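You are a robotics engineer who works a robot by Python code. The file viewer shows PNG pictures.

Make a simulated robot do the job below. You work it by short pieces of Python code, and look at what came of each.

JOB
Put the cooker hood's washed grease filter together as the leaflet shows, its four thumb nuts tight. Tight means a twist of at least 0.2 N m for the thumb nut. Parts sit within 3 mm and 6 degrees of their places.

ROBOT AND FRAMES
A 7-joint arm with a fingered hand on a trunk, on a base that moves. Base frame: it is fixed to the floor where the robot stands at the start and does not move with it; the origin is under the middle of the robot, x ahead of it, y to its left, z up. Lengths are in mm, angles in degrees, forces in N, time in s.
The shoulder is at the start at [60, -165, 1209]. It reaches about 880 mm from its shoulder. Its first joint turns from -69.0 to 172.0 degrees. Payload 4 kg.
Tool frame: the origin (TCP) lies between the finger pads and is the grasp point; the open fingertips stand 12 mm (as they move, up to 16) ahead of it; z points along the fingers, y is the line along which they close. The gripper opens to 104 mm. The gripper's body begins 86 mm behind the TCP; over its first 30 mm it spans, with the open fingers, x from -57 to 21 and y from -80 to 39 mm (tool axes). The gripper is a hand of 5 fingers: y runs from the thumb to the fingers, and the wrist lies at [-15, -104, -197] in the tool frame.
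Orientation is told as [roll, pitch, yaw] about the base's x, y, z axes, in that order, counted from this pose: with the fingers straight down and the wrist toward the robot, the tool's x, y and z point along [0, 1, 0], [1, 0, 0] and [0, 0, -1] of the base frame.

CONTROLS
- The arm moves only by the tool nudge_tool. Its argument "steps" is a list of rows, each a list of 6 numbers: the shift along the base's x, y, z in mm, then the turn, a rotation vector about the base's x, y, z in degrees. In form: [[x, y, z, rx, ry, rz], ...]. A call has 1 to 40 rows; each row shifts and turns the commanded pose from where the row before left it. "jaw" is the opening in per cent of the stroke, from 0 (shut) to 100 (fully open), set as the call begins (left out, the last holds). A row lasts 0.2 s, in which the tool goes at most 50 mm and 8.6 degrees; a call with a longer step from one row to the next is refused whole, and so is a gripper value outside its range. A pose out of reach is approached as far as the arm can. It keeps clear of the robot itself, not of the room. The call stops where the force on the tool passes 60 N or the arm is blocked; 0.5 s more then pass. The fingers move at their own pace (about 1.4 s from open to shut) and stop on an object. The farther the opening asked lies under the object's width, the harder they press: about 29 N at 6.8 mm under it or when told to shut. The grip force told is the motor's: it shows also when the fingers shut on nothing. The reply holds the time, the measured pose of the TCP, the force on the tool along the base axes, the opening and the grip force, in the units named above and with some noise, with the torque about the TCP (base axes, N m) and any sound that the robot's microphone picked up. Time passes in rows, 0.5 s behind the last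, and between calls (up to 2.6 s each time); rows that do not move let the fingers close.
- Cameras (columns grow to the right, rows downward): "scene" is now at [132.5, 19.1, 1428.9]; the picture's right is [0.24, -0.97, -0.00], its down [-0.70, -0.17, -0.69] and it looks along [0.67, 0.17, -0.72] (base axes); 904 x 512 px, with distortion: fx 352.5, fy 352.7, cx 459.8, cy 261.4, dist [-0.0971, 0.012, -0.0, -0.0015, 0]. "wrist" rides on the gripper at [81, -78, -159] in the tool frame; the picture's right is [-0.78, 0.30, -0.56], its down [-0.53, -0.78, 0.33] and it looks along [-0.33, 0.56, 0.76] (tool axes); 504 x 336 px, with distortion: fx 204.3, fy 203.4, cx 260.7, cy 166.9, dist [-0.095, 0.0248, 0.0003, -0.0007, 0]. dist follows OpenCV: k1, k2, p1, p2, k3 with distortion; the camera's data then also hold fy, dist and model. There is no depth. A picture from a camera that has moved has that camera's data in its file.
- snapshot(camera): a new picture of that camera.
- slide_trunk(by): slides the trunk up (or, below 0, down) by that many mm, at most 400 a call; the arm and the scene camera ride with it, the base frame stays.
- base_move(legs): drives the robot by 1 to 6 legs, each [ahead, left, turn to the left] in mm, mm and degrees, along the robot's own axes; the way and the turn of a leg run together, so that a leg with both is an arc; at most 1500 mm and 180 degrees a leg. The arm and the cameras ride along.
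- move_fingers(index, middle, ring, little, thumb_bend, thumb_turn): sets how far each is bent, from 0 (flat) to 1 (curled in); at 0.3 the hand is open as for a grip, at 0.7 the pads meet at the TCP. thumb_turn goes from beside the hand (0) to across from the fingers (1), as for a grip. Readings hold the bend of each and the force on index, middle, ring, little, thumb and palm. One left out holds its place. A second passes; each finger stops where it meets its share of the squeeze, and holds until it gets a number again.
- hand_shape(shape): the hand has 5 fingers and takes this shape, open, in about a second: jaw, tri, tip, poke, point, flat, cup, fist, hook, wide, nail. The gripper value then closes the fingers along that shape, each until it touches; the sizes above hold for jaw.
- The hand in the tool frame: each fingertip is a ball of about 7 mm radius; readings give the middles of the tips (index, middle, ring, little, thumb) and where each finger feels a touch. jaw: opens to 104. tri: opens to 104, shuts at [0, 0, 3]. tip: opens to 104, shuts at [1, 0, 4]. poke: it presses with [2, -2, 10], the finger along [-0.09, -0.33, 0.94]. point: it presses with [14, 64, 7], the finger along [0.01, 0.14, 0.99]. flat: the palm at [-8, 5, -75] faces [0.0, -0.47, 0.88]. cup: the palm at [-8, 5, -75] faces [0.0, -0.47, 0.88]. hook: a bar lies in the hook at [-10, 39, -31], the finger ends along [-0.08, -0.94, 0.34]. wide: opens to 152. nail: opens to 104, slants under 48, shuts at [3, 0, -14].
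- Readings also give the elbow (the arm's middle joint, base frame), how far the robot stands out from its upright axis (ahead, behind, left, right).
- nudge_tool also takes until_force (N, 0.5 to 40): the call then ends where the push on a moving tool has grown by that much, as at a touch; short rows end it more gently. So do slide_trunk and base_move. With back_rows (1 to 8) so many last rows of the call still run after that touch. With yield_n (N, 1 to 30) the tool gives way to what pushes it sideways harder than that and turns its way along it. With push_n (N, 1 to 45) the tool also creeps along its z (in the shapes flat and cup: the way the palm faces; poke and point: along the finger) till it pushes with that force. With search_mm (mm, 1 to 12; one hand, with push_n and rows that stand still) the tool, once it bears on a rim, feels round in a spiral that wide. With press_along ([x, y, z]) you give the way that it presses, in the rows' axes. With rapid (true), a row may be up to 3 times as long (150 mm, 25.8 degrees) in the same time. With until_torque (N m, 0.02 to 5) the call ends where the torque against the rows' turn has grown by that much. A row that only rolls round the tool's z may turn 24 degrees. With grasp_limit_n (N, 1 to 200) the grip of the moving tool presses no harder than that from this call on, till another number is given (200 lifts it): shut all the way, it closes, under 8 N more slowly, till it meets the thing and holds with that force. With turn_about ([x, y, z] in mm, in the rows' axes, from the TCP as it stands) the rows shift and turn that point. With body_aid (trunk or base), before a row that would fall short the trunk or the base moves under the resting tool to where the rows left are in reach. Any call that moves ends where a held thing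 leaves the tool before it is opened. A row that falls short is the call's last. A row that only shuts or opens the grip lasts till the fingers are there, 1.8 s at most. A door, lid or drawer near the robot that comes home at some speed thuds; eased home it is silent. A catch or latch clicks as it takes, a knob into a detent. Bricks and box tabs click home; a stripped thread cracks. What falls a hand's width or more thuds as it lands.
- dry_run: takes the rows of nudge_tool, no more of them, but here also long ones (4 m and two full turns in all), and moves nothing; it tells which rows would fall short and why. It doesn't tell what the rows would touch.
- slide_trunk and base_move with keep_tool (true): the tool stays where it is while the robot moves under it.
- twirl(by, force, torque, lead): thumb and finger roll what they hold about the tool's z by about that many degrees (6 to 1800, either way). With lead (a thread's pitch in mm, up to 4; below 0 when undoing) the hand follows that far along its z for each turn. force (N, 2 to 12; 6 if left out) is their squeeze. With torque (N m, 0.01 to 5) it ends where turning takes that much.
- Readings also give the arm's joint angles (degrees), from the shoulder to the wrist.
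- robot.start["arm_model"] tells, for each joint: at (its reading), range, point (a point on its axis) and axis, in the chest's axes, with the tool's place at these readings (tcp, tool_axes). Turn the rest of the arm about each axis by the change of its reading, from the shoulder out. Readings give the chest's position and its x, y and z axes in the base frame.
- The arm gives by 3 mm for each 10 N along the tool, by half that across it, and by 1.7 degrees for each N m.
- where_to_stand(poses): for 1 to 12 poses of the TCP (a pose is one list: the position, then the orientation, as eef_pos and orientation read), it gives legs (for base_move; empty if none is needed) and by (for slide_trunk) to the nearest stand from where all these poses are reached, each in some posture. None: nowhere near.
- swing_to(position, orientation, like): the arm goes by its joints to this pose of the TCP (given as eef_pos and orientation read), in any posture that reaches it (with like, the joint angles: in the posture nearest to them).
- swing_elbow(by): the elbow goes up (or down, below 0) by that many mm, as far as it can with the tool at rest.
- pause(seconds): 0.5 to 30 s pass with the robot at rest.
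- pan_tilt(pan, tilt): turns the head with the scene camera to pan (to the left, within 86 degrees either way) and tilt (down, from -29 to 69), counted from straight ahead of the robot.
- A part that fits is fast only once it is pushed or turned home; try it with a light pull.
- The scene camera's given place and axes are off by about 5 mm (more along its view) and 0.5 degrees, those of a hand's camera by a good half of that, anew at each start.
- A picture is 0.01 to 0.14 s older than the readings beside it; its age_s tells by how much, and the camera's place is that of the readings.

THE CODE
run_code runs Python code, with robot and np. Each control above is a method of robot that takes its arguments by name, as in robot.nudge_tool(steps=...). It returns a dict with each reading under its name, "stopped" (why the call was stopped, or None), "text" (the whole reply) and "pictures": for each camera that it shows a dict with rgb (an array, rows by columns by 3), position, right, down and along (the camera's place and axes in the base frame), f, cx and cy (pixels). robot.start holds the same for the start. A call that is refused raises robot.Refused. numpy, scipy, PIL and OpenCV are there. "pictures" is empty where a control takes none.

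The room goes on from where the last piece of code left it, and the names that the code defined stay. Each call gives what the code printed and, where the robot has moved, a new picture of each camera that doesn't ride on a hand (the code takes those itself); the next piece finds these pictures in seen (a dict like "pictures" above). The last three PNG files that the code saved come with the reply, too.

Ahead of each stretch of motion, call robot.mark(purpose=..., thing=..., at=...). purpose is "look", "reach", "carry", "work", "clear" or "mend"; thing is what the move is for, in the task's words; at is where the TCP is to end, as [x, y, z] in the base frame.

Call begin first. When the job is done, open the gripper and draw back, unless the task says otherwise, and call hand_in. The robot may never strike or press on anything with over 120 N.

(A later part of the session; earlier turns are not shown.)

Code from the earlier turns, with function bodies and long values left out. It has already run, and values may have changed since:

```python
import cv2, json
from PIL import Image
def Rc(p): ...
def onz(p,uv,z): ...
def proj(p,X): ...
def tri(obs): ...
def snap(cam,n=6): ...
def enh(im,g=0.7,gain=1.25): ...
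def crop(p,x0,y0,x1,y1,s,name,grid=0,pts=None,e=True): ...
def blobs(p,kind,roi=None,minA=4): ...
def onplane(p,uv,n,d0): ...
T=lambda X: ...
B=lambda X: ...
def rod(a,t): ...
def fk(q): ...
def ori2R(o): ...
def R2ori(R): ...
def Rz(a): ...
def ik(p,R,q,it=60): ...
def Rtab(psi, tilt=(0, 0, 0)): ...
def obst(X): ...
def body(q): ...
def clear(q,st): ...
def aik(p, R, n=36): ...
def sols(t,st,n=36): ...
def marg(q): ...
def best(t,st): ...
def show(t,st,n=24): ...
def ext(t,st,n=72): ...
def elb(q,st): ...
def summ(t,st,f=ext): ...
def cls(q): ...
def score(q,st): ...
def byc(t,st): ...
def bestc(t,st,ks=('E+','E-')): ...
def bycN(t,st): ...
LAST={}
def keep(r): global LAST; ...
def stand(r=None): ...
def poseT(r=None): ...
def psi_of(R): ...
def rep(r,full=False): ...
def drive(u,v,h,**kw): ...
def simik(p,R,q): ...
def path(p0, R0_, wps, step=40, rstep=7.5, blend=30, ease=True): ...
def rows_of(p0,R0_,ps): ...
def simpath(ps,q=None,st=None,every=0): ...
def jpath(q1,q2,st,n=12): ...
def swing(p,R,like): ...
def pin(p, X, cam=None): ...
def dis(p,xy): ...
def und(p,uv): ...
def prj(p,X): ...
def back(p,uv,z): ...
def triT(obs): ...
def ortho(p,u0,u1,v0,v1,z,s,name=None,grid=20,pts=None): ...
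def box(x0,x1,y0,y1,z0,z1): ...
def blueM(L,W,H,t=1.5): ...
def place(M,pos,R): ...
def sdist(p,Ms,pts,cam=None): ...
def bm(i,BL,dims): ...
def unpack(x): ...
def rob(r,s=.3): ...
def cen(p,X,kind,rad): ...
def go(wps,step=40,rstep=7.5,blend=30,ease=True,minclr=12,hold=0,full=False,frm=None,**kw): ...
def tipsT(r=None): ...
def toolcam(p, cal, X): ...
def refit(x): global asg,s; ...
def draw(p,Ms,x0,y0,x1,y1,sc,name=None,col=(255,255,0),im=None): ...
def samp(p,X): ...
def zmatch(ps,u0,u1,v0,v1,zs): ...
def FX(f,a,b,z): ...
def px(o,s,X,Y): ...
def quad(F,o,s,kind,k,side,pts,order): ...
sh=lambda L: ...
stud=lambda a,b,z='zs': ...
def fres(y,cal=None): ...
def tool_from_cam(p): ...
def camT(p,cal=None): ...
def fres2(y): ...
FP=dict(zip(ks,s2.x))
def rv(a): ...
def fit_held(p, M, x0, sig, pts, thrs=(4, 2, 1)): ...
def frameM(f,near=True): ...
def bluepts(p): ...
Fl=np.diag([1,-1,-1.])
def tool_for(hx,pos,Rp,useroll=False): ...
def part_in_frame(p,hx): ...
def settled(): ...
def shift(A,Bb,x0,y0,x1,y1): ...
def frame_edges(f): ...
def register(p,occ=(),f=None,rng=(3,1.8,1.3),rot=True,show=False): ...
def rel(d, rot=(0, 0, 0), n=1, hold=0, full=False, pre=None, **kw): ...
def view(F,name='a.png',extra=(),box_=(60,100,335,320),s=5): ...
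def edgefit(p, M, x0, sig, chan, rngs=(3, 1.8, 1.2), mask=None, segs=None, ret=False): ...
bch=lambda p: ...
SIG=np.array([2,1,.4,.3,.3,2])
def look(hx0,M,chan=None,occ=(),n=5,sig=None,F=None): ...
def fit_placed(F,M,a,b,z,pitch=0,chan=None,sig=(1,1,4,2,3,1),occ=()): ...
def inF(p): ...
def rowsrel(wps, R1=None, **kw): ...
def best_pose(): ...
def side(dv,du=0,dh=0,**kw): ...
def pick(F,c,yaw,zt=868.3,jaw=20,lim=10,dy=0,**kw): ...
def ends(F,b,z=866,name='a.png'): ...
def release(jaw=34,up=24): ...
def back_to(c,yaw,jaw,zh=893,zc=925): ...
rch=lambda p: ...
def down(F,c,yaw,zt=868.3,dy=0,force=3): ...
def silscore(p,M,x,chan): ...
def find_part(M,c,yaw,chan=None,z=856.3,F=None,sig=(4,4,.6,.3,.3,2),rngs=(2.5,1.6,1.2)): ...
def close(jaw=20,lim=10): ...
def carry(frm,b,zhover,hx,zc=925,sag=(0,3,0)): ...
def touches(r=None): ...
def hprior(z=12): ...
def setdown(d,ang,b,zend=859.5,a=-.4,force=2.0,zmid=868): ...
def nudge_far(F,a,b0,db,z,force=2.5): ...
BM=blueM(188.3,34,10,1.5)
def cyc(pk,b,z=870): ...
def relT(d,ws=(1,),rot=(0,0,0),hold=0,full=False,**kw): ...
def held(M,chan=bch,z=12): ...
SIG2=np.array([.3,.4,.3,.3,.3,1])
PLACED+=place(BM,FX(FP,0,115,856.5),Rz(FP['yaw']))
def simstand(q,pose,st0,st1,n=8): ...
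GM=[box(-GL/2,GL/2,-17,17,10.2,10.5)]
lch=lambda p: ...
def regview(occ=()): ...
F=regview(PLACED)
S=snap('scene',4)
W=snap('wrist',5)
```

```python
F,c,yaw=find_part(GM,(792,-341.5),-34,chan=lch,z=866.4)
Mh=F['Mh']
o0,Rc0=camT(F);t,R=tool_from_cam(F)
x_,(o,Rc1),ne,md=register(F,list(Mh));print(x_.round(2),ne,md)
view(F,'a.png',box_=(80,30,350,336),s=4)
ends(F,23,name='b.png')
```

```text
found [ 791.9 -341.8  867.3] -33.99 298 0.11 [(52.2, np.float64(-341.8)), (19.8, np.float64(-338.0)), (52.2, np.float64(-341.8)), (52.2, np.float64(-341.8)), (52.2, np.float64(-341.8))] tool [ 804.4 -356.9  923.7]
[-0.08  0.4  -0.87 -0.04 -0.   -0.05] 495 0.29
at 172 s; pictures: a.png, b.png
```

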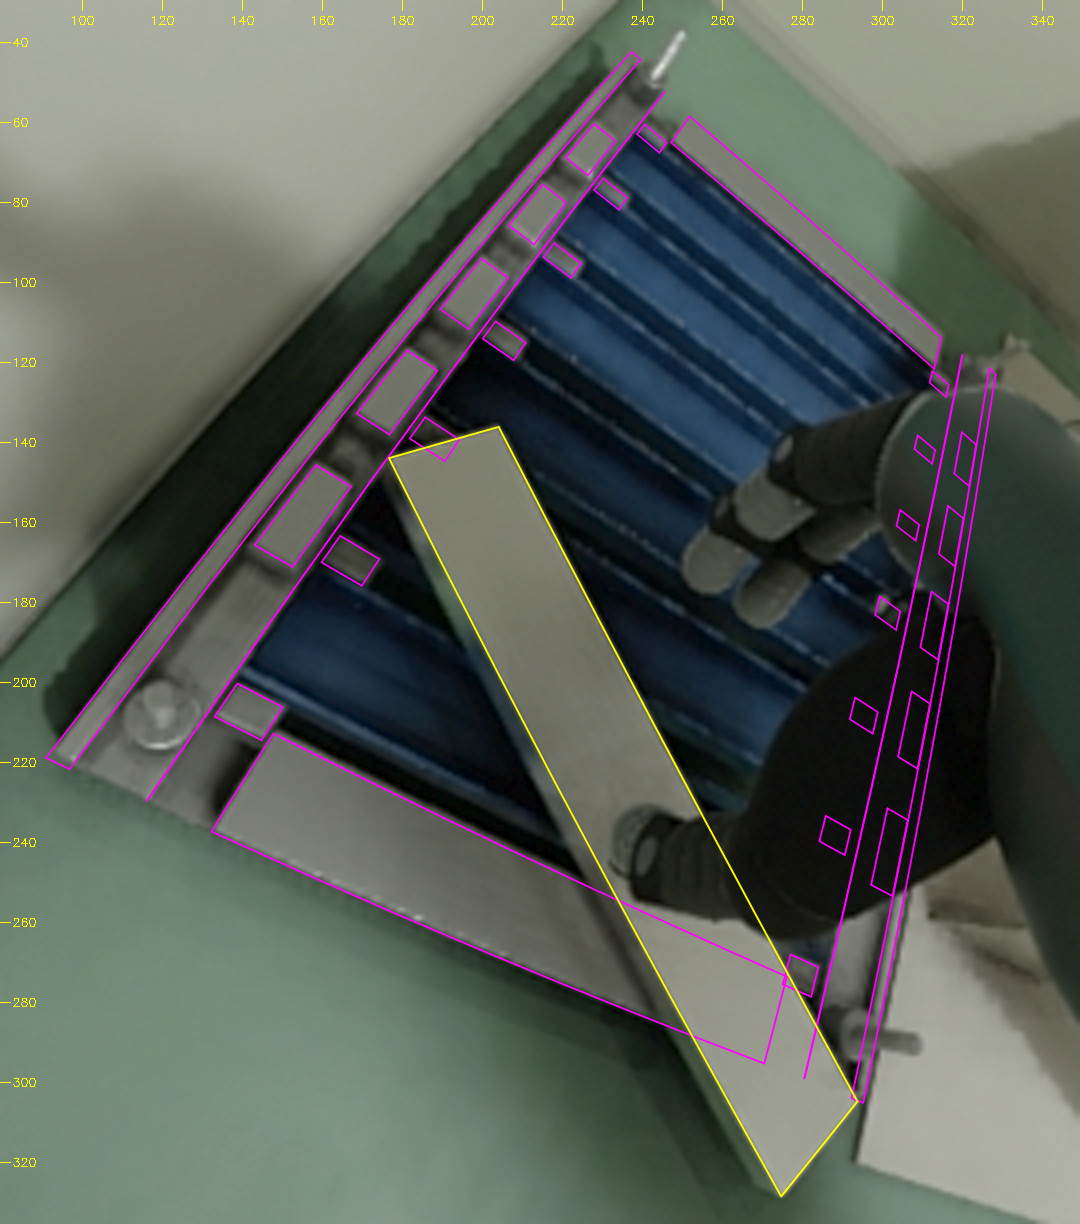

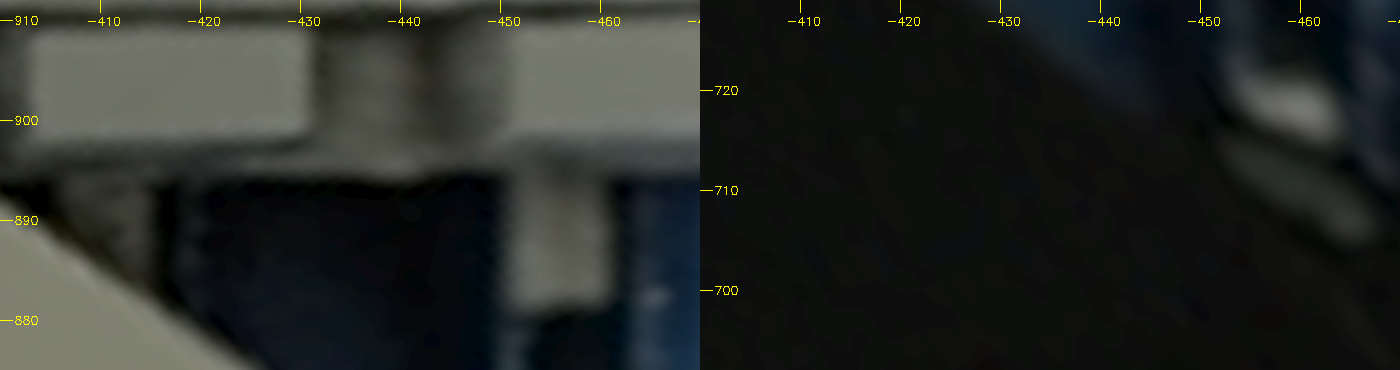

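```python
t,R=F['tool'];Rg=Rtab(yaw-90)
robot.mark(purpose='mend',thing='grey channel that slipped onto the blue ones',at=B([c[0],c[1],879]).tolist())
ps=path(t,R,[([c[0],c[1],903],Rg),([c[0],c[1],879.3],Rg)],30,7.5,8)
print(simpath(ps,every=2))
go([([c[0]+1,c[1]-1,908],Rg),([c[0],c[1],895],Rg)],step=20,blend=4,frm=(t,R),jaw=44)
F,c,yaw=find_part(GM,c[:2],yaw,chan=lch,z=c[2])
view(F,'a.png',box_=(80,30,350,336),s=4)
```

```text
0 [803.0, -356.0, 922.0] [52, 105, -121, 57, -82, 45, -73] [570.0, -150.0, 1327.0] [86.0, 51.0, 117.0] True
   2 [798.0, -349.0, 913.0] [54, 100, -124, 51, -74, 54, -67] [586.0, -136.0, 1309.0] [99.0, 40.0, 115.0] True
   4 [793.0, -343.0, 905.0] [54, 94, -132, 42, -59, 61, -63] [605.0, -115.0, 1286.0] [108.0, 35.0, 119.0] True
   6 [792.0, -342.0, 879.0] [46, 85, -142, 33, -36, 60, -68] [622.0, -87.0, 1252.0] [112.0, 35.0, 139.0] True
(array([  45.62669999,   84.88327427, -142.41151669,   33.37811389,  -35.85108822,   59.75874475,  -67.96494917]), array([ 86.,  35., 115.,   5.]), True)
t174.9 P[792.5, -340.9, 896.3] psi-123.8 z[-0.001, 0.007, -1.0] F[0.1, -0.1, 0.4] M[0.02, -0.01, -0.02] gap46.3 gf0.0 ff[0.0, 0.1, 0.0, 0.0, 0.1, 0.1]
   q[51, 90, -135, 38, -50, 62, -64] E[609, -101, 1273] st[171.4, 147.9, 53.7, 1292.7] clr[111.0, 36.0, 124.0]
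   joints allow a turn about the tool's z of: [0.0, -120.0]
found [ 792.3 -341.9  867.5] -34.03 234 0.1 [(67.8, np.float64(-341.9)), (67.8, np.float64(-341.9)), (67.8, np.float64(-341.9)), (67.8, np.float64(-341.9)), (67.8, np.float64(-341.9))] tool [ 793.6 -341.5  894.8]
at 175 s; pictures: scene, a.png
```

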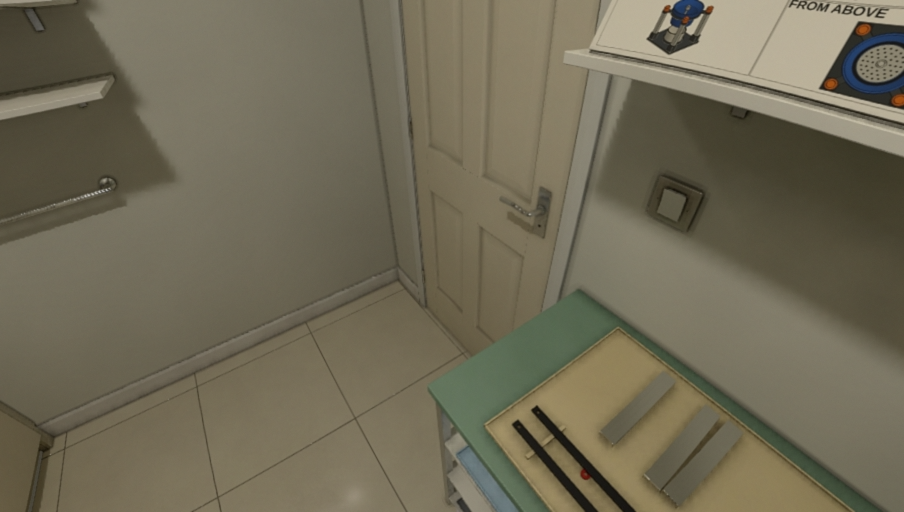

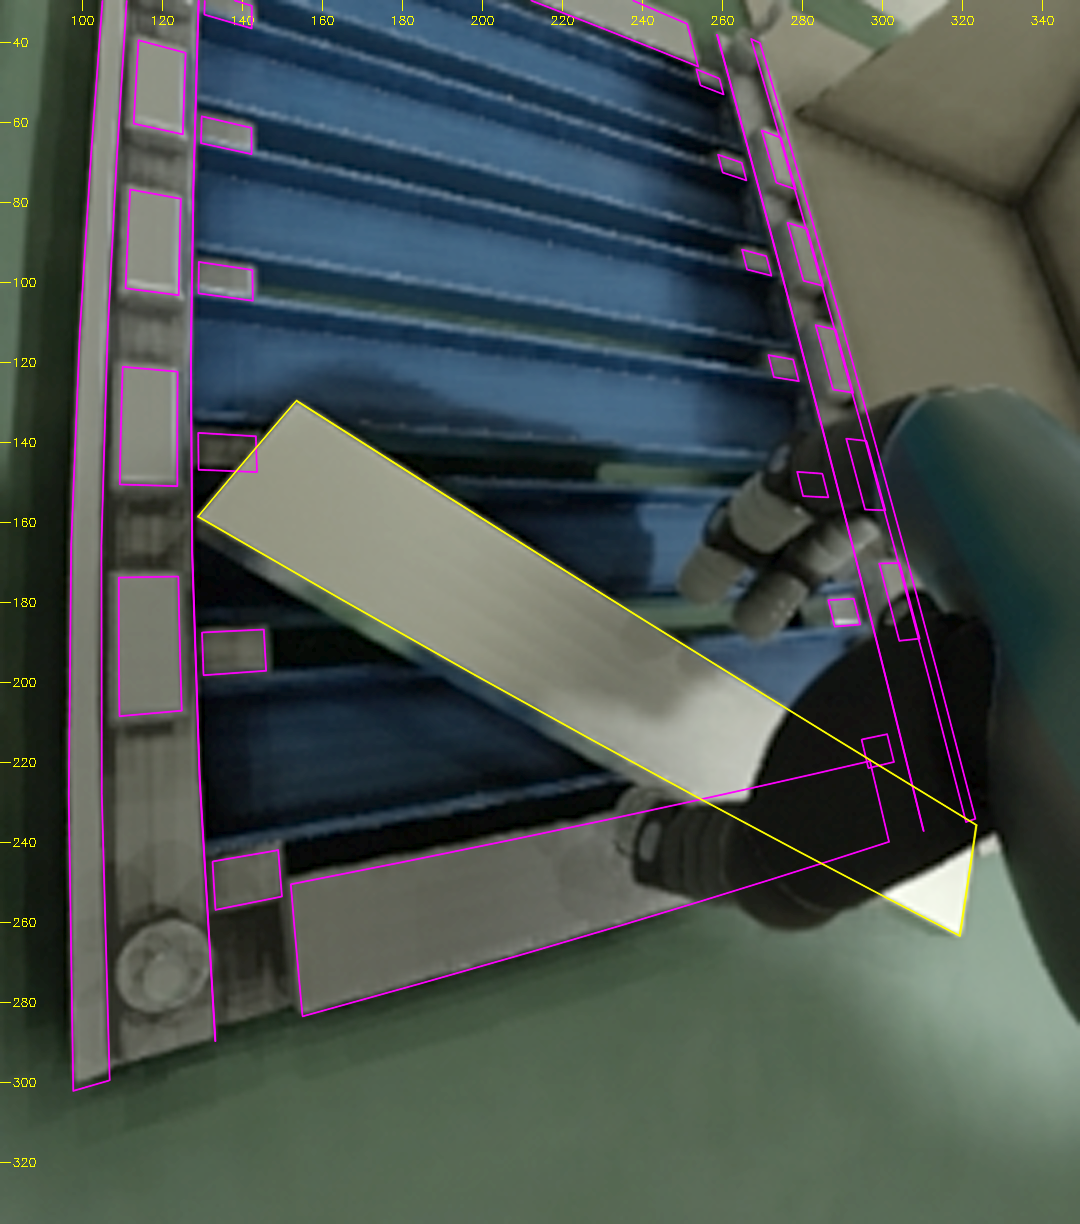

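```python
o0,Rc0=camT(F);x_,(o,Rc1),ne,md=register(F,list(F['Mh']));print(x_.round(2),ne,md)
F['off']=o-o0
ortho(F,680,920,-630,-280,866.5,4,'a.png',grid=20)
Ms=[]
for b in (115,69,23,-23,-69,-115): Ms+=place(BM,FX(FP,0,b,856.5),Rz(FP['yaw']))
draw(F,Ms,110,20,320,260,5,'b.png')
F['off']=np.zeros(3)
```

```text
[-0.11  0.66 -0.46 -0.   -0.01  0.02] 619 0.25
at 175 s; pictures: a.png, b.png
```

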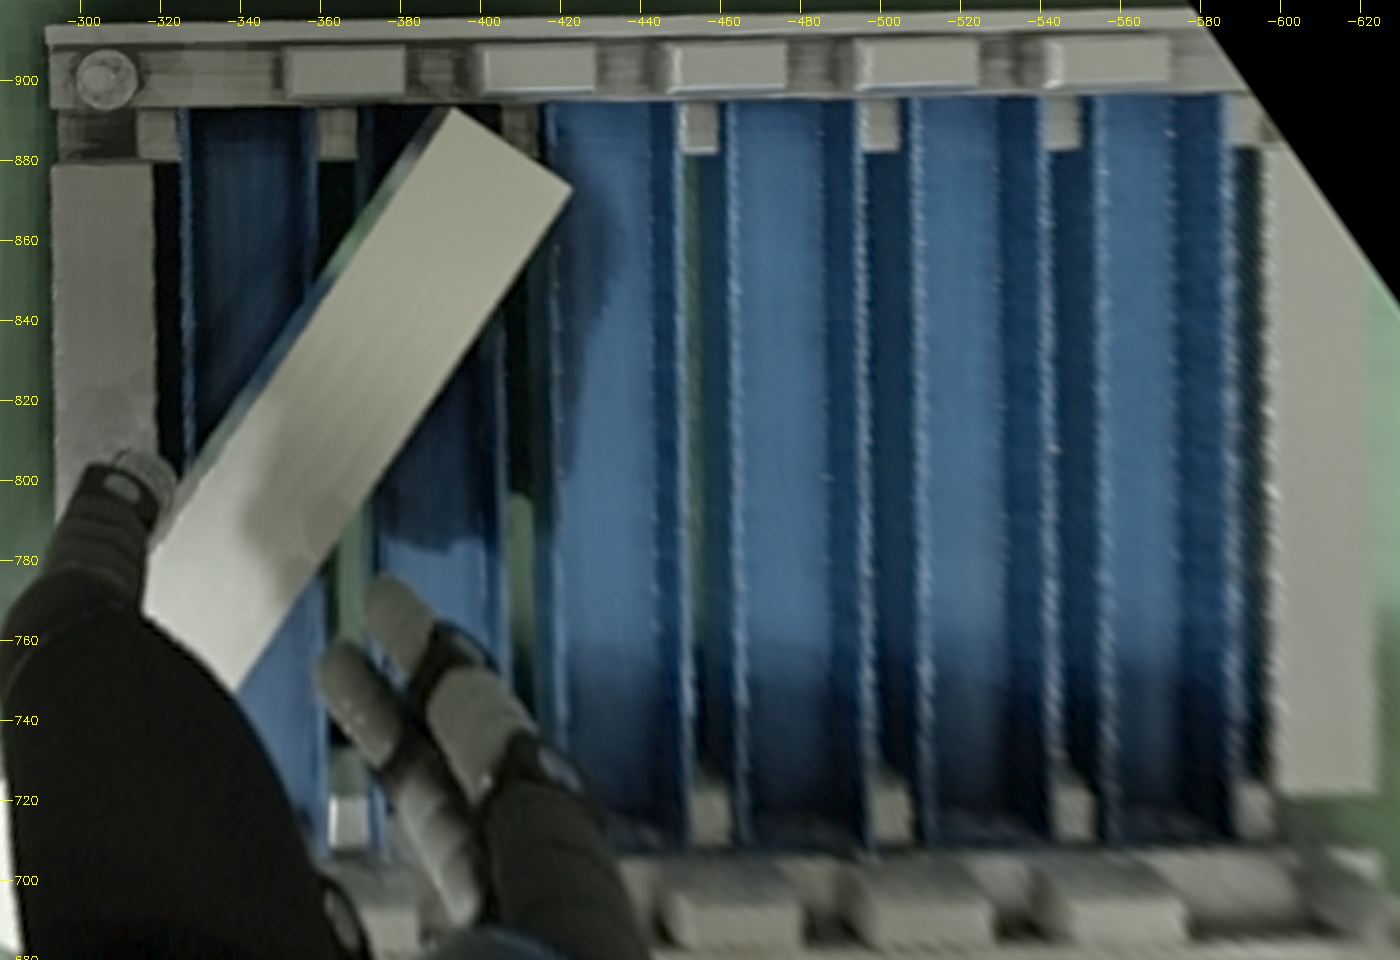

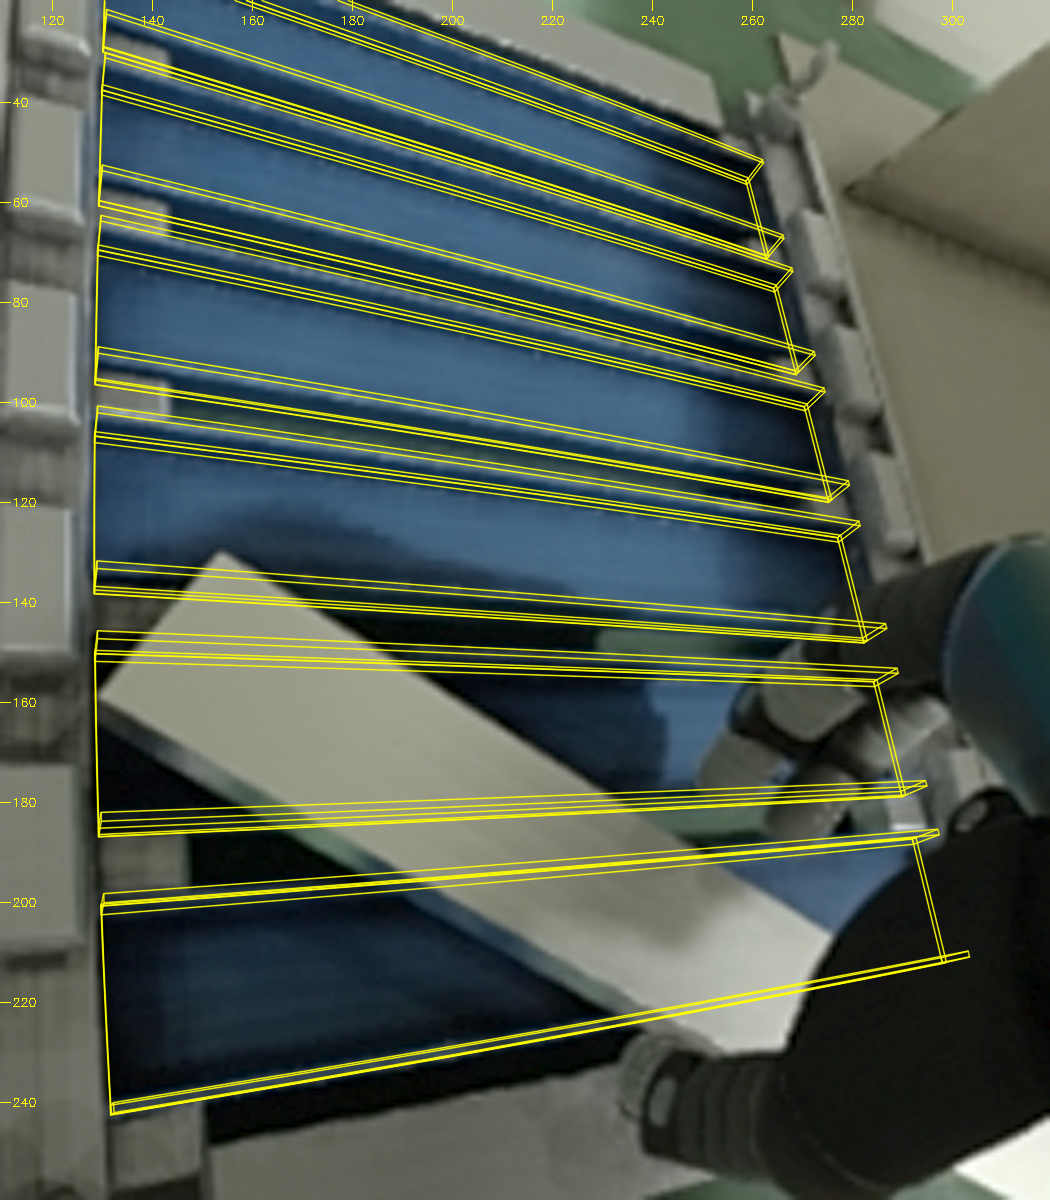

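```python
t,R=F['tool'];t=t.copy();t[2]=(t[2]+poseT()[0][2])/2;Rg=Rtab(yaw-90)
go([([c[0],c[1],879.2],Rg)],step=6,blend=2,frm=(t,R),until_force=3,full=True)
close(20,12)
G,hx=held(GM,lch)
print(touches())
view(G,'a.png',extra=place(GM,tool_from_cam(G)[0]+tool_from_cam(G)[1]@hx[:3],tool_from_cam(G)[1]@rv(hx[3:])@Fl),box_=(80,30,350,336),s=4) if 'off' in G else None
```

```text
t176.1 P[791.6, -340.1, 880.9] psi-124.3 z[-0.002, -0.007, -1.0] F[-0.7, -0.8, 0.3] M[-0.01, 0.03, 0.03] gap46.3 gf0.1 ff[0.1, 0.1, 0.0, 0.0, 0.1, 0.0]
   q[46, 87, -138, 35, -41, 60, -66] E[617, -87, 1258] st[173.3, 148.9, 53.7, 1293.9] clr[112.0, 36.0, 132.0]
   joints allow a turn about the tool's z of: [0.0, -110.0]
   tips[[8.9, 30.3, 4.3], [-9.4, 30.1, 4.1], [-24.1, -6.3, -55.4], [-35.0, -7.7, -62.1], [-0.1, -30.6, 3.3]] bend[0.53, 0.53, 0.95, 0.96, 0.52, 1.0]
t177.4 P[791.5, -340.4, 881.1] psi-124.2 z[-0.002, -0.007, -1.0] F[-0.5, -0.2, 0.2] M[0.03, 0.01, -0.01] gap29.2 gf11.7 ff[5.7, 5.7, 0.0, 0.0, 11.4, 0.1]
   q[46, 87, -138, 35, -41, 60, -66] E[615, -89, 1260] st[173.1, 148.7, 53.7, 1293.9] clr[112.0, 36.0, 132.0]
   mean force: [-0.11, 0.05, 0.14] / touch: [[9.2, 17.4, 3.4], [-7.8, 16.9, 3.1], -, -, [-0.2, -17.0, 2.8]] / joints allow a turn about the tool's z of: [0.0, -110.0]
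in hand [ 0.    0.7  12.1   0.23 -0.23 -1.05] 198 0.19 [ 0.   0.1 12.   0.   0.  -0.6]
[[9.2, 17.4, 3.4], [-7.8, 16.9, 3.1], None, None, [-0.2, -17.0, 2.8]]
at 177 s; pictures: scene
```

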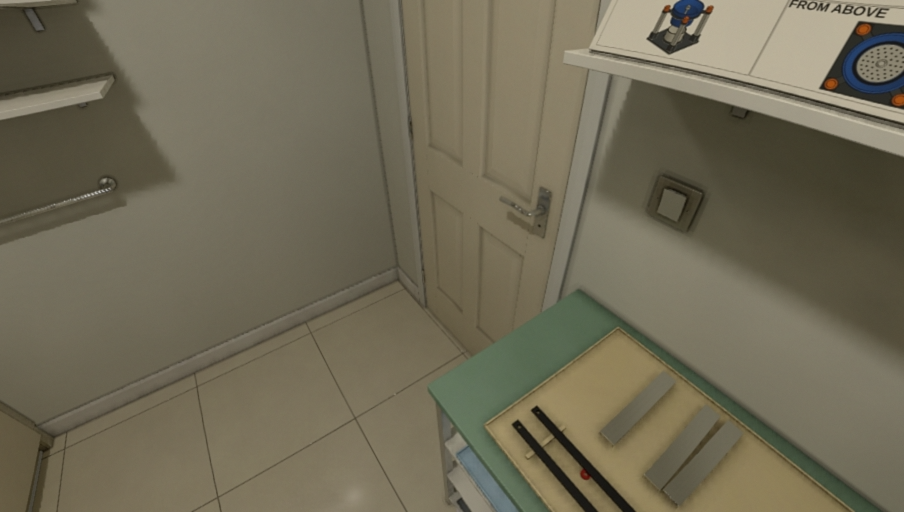

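```python
F,h,d,ang=look(hx,GM,chan=lch,sig=np.array([3,1,2,.3,.3,2]))
print(inF(F['tool'][0]),F['tool'][0])
view(F,'a.png',box_=(80,30,350,336),s=4)
```

```text
held [ 0.06  0.77 12.26  0.35 -0.37 -0.99] 197 0.18 reg [-0.23 -0.05 -0.37  0.   -0.01  0.  ] 604 0.24 
  part a,b,z [ -7.18 116.   866.87] ang [  0.15   0.15 -34.05]
[ -6.78912274 116.73237585 879.12935207] [ 791.37423291 -342.11464592  879.12935207]
at 177 s; pictures: a.png
```

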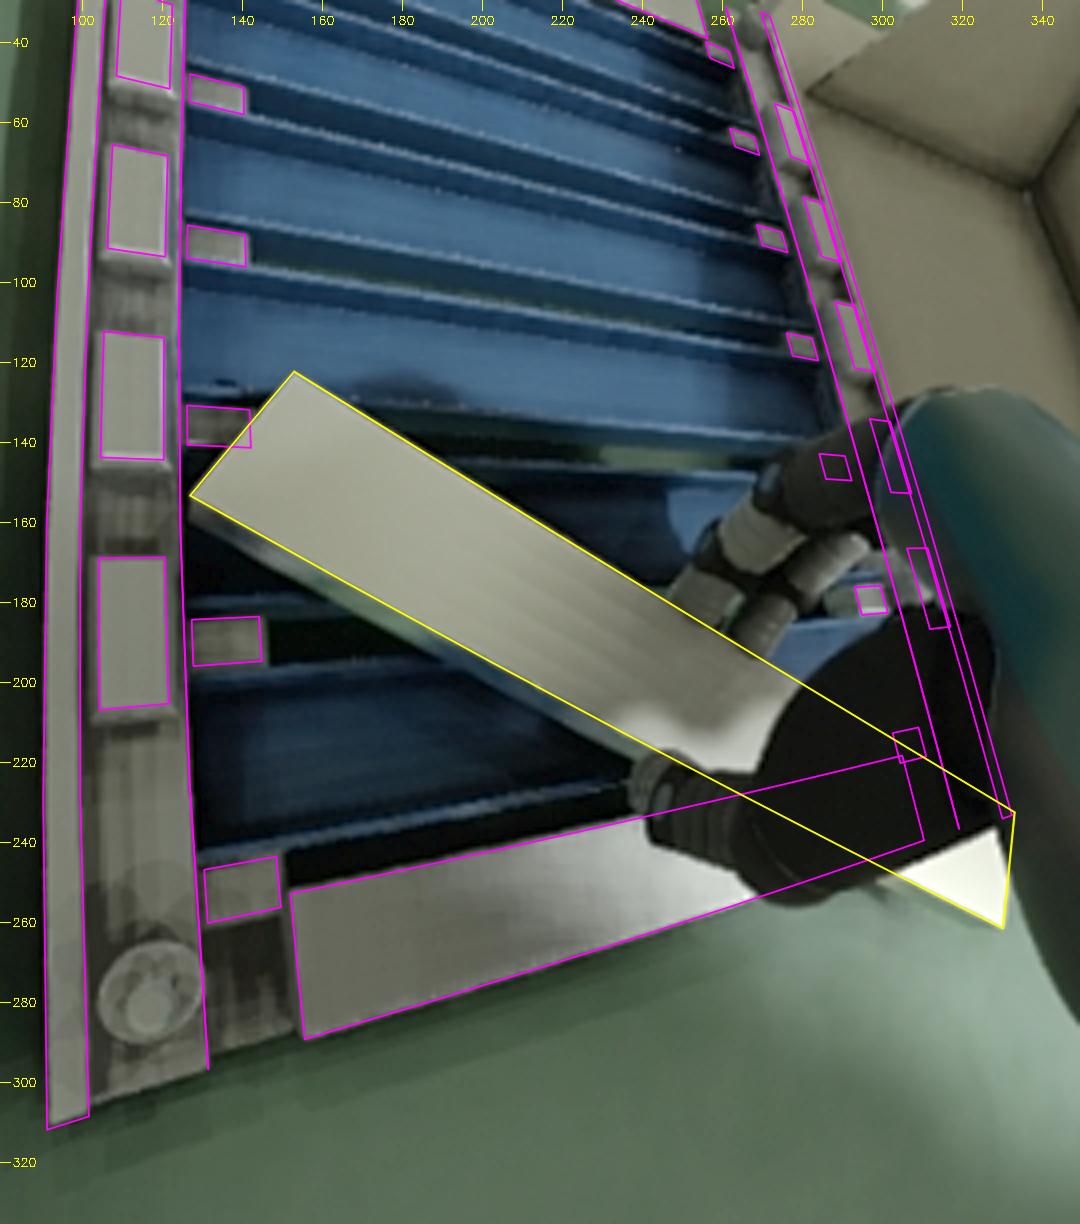

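```python
hx=h.copy();p,R=F['tool']
tp,tR=tool_for(hx,FX(FP,0.3,92,877.5),Rz(FP['yaw']))
robot.mark(purpose='carry',thing='first grey channel',at=B(tp-[0,0,11]).tolist())
w=[(p+[0,0,25],R),(p+[0,0,47],R),(np.r_[tp[:2],927],tR),(np.r_[tp[:2],910],tR),(tp,tR)]
ps=path(p,R,w,30,7.5,6)
for a_,R_ in ps: print(a_.round(1),round(psi_of(R_),1))
print(simpath(ps,every=3))
```

```text
[ 791.4 -342.1  891.8] -124.2
[ 791.4 -342.1  920.1] -124.2
[ 792.6 -346.   926.3] -118.6
[ 794.1 -351.   926.5] -111.6
[ 795.6 -355.9  926.6] -104.5
[ 797.1 -360.9  926.8] -97.5
[ 798.6 -365.6  925.7] -90.4
[ 798.7 -366.   899.7] -90.2
[ 798.7 -366.   889.8] -90.2
   0 [791.0, -342.0, 892.0] [49, 89, -137, 37, -46, 61, -65] [618.0, -97.0, 1268.0] [112.0, 36.0, 126.0] True
   3 [794.0, -351.0, 926.0] [57, 101, -124, 51, -76, 59, -64] [582.0, -140.0, 1313.0] [103.0, 40.0, 116.0] True
   6 [799.0, -366.0, 926.0] [56, 107, -124, 59, -85, 44, -74] [562.0, -157.0, 1331.0] [78.0, 59.0, 121.0] True
(array([  59.77511048,  100.62337607, -136.52294496,   53.79264737,  -77.58507585,   38.34403456,  -73.99488465]), array([ 69.,  36., 116.,  10.]), True)
at 177 s; pictures: none, as the robot has not moved
```

```python
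go(w,step=22,blend=5,frm=(p,R))
F,h,d,ang=look(hx,GM,chan=lch,sig=np.array([1,.7,.5,.3,.5,1.5]))
view(F,'a.png',box_=(60,100,350,336),s=4)
```

```text
t180.5 P[797.9, -366.1, 890.7] psi-90.2 z[0.002, 0.002, -1.0] F[1.0, -0.2, -1.2] M[0.05, 0.0, 0.04] gap28.3 gf11.9 ff[5.7, 5.2, 0.0, 0.0, 10.9, 0.1]
   q[46, 100, -128, 54, -72, 36, -75] E[580, -130, 1314] st[173.0, 148.4, 53.7, 1294.1] clr[74.0, 59.0, 110.0]
   touch: [[8.5, 16.6, 3.7], [-8.7, 17.1, 3.5], -, -, [0.1, -17.0, 3.6]] / joints allow a turn about the tool's z of: [20.0, -40.0]
held [ 0.02  0.58 12.54  0.4  -0.23  0.23] 201 0.2 reg [-0.48  0.58 -0.85 -0.06 -0.03 -0.09] 484 0.29 
  part a,b,z [  0.11  92.33 876.36] ang [ 0.39 -0.03 -1.35]
at 181 s; pictures: scene, a.png
```

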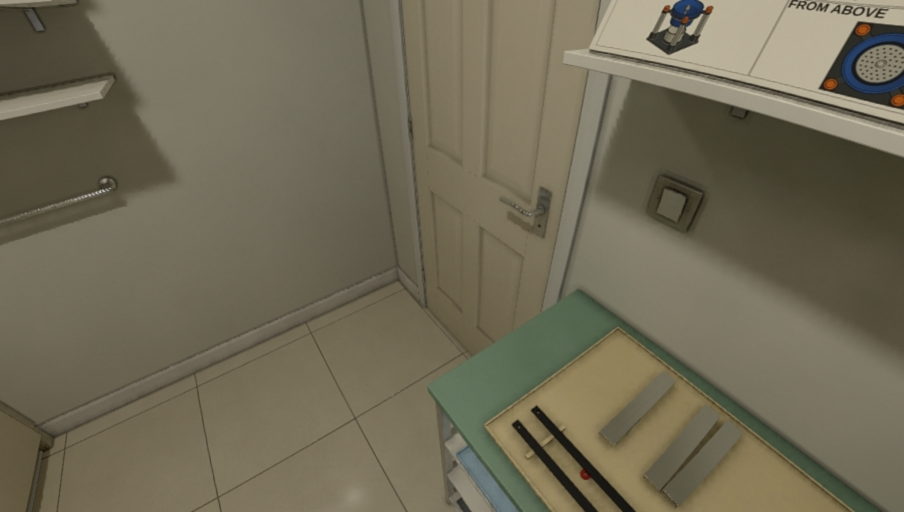

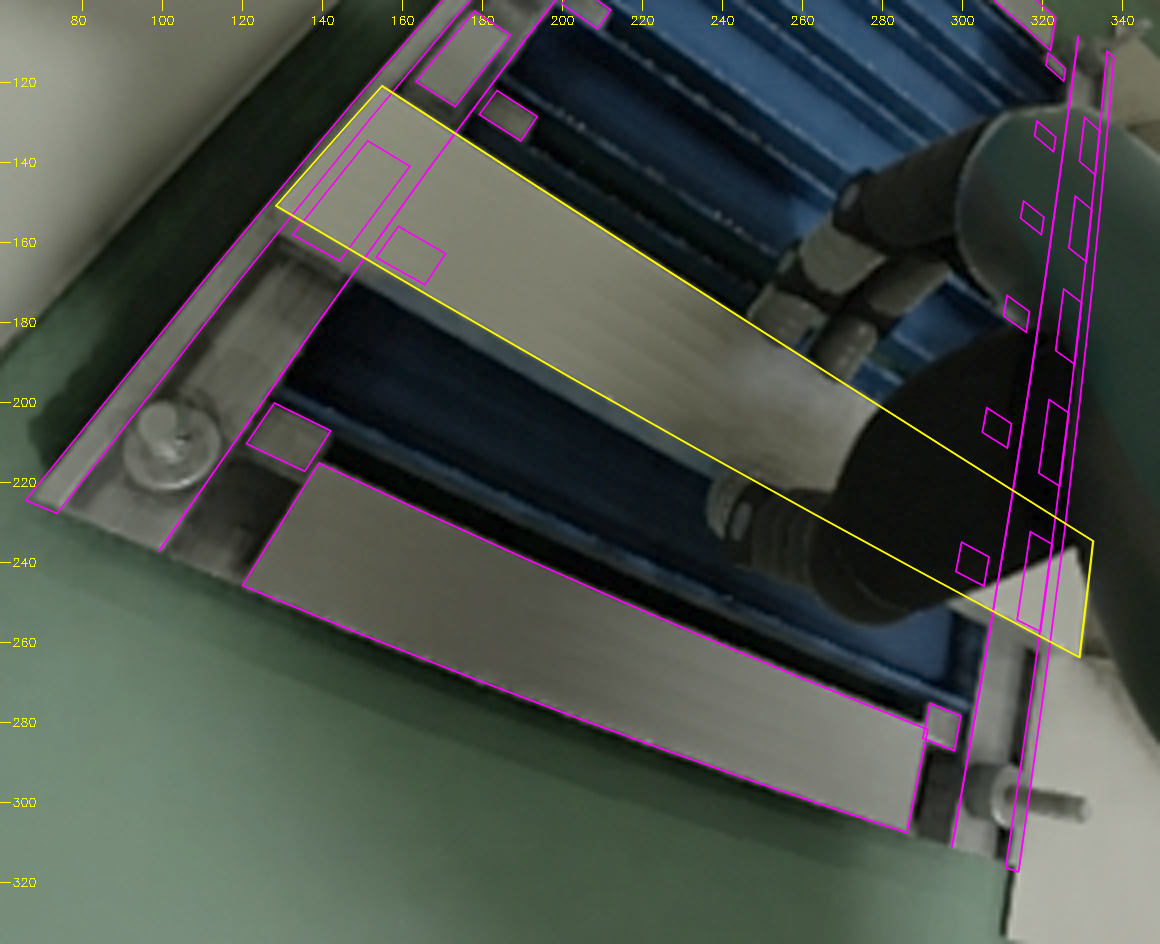

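```python
rel([0.3,-0.3,-1.5],rot=[-0.3,0,1.35],n=1,hold=0)
F,h,d,ang=look(h,GM,chan=lch,sig=np.array([1,.7,.5,.3,.5,1.5]))
a=draw(F,F['Mh'],110,105,190,185,8);b=draw(F,F['Mh'],280,215,360,295,8)
a2=crop(F,110,105,190,185,8,None);b2=crop(F,280,215,360,295,8,None)
Image.fromarray(np.vstack([np.hstack([a,b]),np.hstack([a2,b2])])).save('a.png')
```

```text
t181.0 P[797.1, -366.8, 888.1] psi-88.7 z[0.002, 0.002, -1.0] F[0.3, 0.2, -0.3] M[0.0, 0.02, -0.01] gap28.8 gf11.9 ff[5.7, 5.4, 0.0, 0.0, 11.3, 0.0]
   q[46, 100, -129, 55, -72, 34, -76] E[580, -130, 1314] st[172.9, 148.4, 53.7, 1294.1] clr[71.0, 61.0, 110.0]
   touch: [[8.0, 16.8, 3.0], [-9.2, 17.2, 3.8], -, -, [-0.7, -16.8, 2.6]] / joints allow a turn about the tool's z of: [20.0, -100.0]
held [-0.13  0.76 12.66  0.43 -0.08 -0.24] 203 0.18 reg [ 1.06  0.37 -1.16 -0.04 -0.04 -0.06] 484 0.27 
  part a,b,z [ -0.63  91.82 874.1 ] ang [ 0.46 -0.    0.68]
at 181 s; pictures: scene, a.png
```

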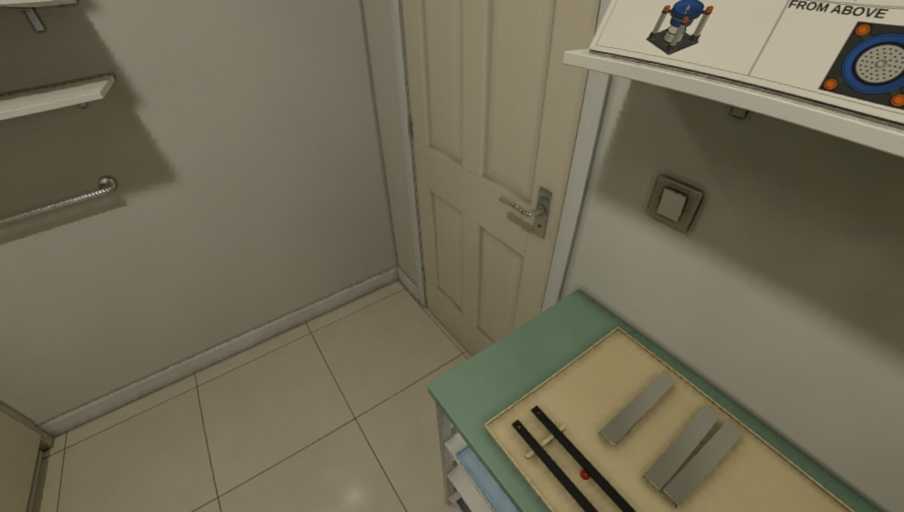

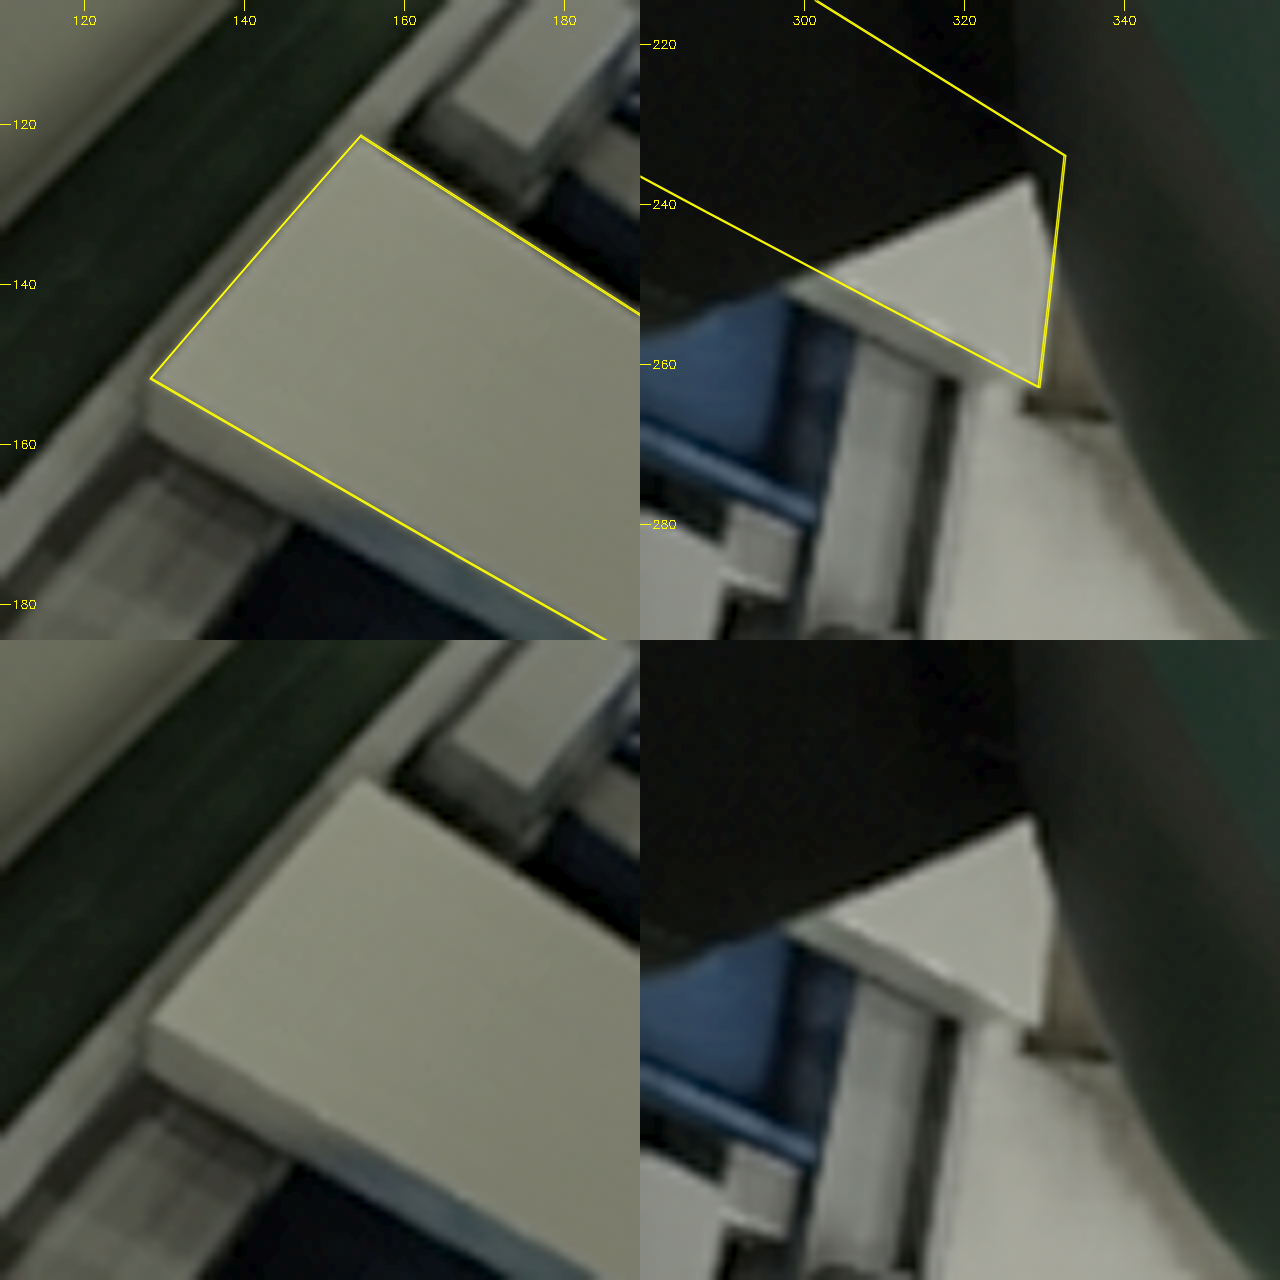

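```python
rel([0.9,0.15,-7.5],rot=[0,0,-.5],n=4,pre=-0.8,until_force=3,hold=0)
F,h,d,ang=look(h,GM,chan=lch,sig=np.array([1,.7,.8,.5,2,1.5]))
def endsG(F,name='a.png'):
    a=draw(F,F['Mh'],110,105,190,185,8);b=draw(F,F['Mh'],280,215,360,295,8)
    a2=crop(F,110,105,190,185,8,None);b2=crop(F,280,215,360,295,8,None)
    Image.fromarray(np.vstack([np.hstack([a,b]),np.hstack([a2,b2])])).save(name)
endsG(F)
```

```text
t182.3 P[797.7, -365.9, 882.0] psi-89.2 z[0.009, 0.0, -1.0] F[-1.0, -0.8, 0.4] M[-0.01, 0.01, -0.04] gap28.9 gf12.4 ff[5.9, 5.7, 0.1, 0.0, 11.2, 0.0]
   q[42, 97, -128, 54, -68, 33, -76] E[595, -118, 1304] st[171.7, 147.5, 53.7, 1294.3] clr[71.0, 62.0, 110.0]
   touch: [[8.5, 17.0, 3.3], [-9.6, 16.9, 4.3], -, -, [-0.2, -17.1, 2.7]] / joints allow a turn about the tool's z of: [30.0, -100.0]
held [-0.36  0.89 12.57  0.54 -0.7  -0.16] 202 0.19 reg [ 0.34  0.35 -1.87 -0.06 -0.02 -0.1 ] 492 0.29 
  part a,b,z [  0.46  91.7  866.85] ang [0.41 0.14 0.04]
at 182 s; pictures: scene, a.png
```

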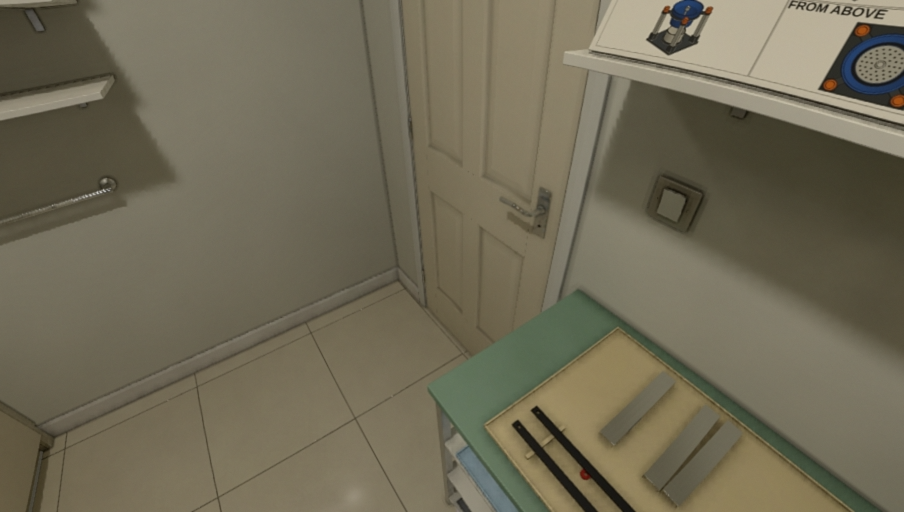

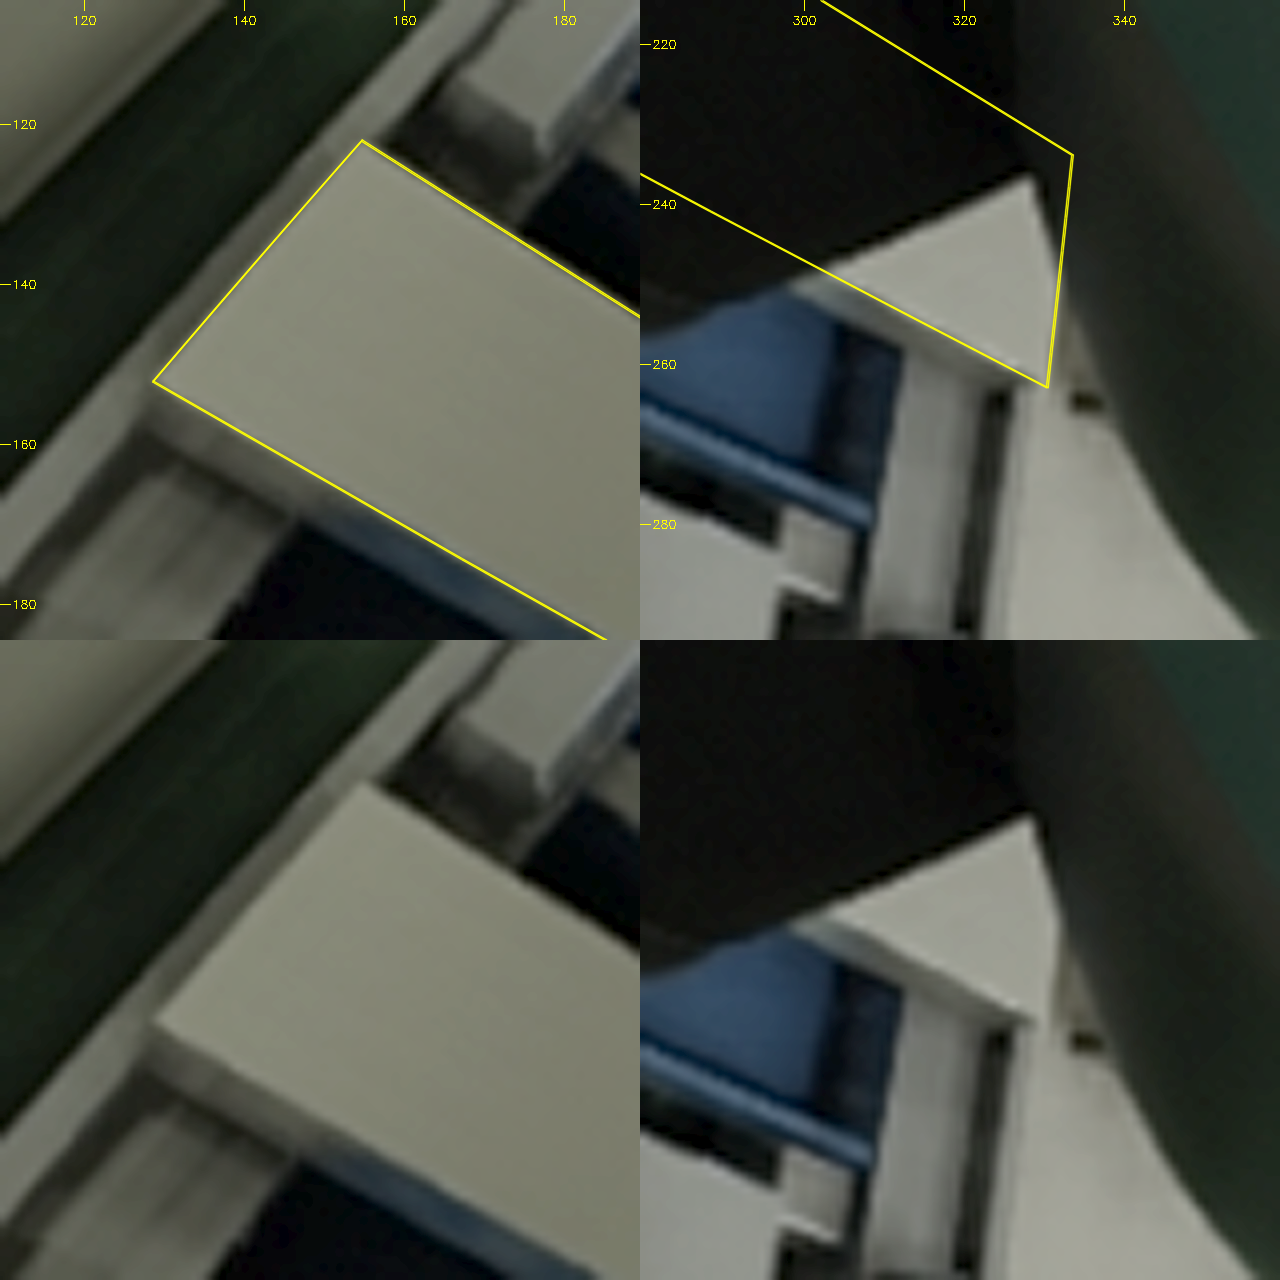

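```python
robot.mark(purpose='clear',thing='first grey channel',at=B(poseT()[0]+[0,0,24]).tolist())
release(36,26)
F=snap('wrist',5)
d,ang=fit_placed(F,GM,0.4,92,866.3,chan=lch,sig=(1,1,3,2,2,1))
view(F,'a.png',box_=(60,60,350,336),s=4)
```

```text
t183.8 P[798.9, -368.1, 881.4] psi-89.2 z[0.009, 0.0, -1.0] F[-0.5, 0.5, 0.1] M[0.01, -0.03, 0.0] gap37.0 gf0.0 ff[0.1, 0.0, 0.0, 0.0, 0.1, 0.0]
   q[42, 97, -128, 53, -67, 33, -76] E[595, -118, 1304] st[171.6, 147.5, 53.7, 1294.3] clr[71.0, 61.0, 110.0]
   joints allow a turn about the tool's z of: [30.0, -100.0]
t184.9 P[799.1, -364.8, 907.8] psi-89.2 z[0.009, -0.002, -1.0] F[-0.3, -0.2, 0.1] M[0.01, 0.02, 0.03] gap37.0 gf0.2 ff[0.0, 0.1, 0.0, 0.0, 0.1, 0.0]
   q[36, 102, -118, 58, -73, 35, -75] E[583, -127, 1333] st[172.8, 148.0, 53.7, 1292.4] clr[79.0, 61.0, 101.0]
   joints allow a turn about the tool's z of: [30.0, -40.0]
placed [  0.65  92.02 866.6 ] [-0.93 -0.07 -0.04] 239 0.11 reg [-1.29  0.95 -1.77 -0.06 -0.03 -0.06] ends z [866.7 866.5]
at 185 s; pictures: scene, a.png
```

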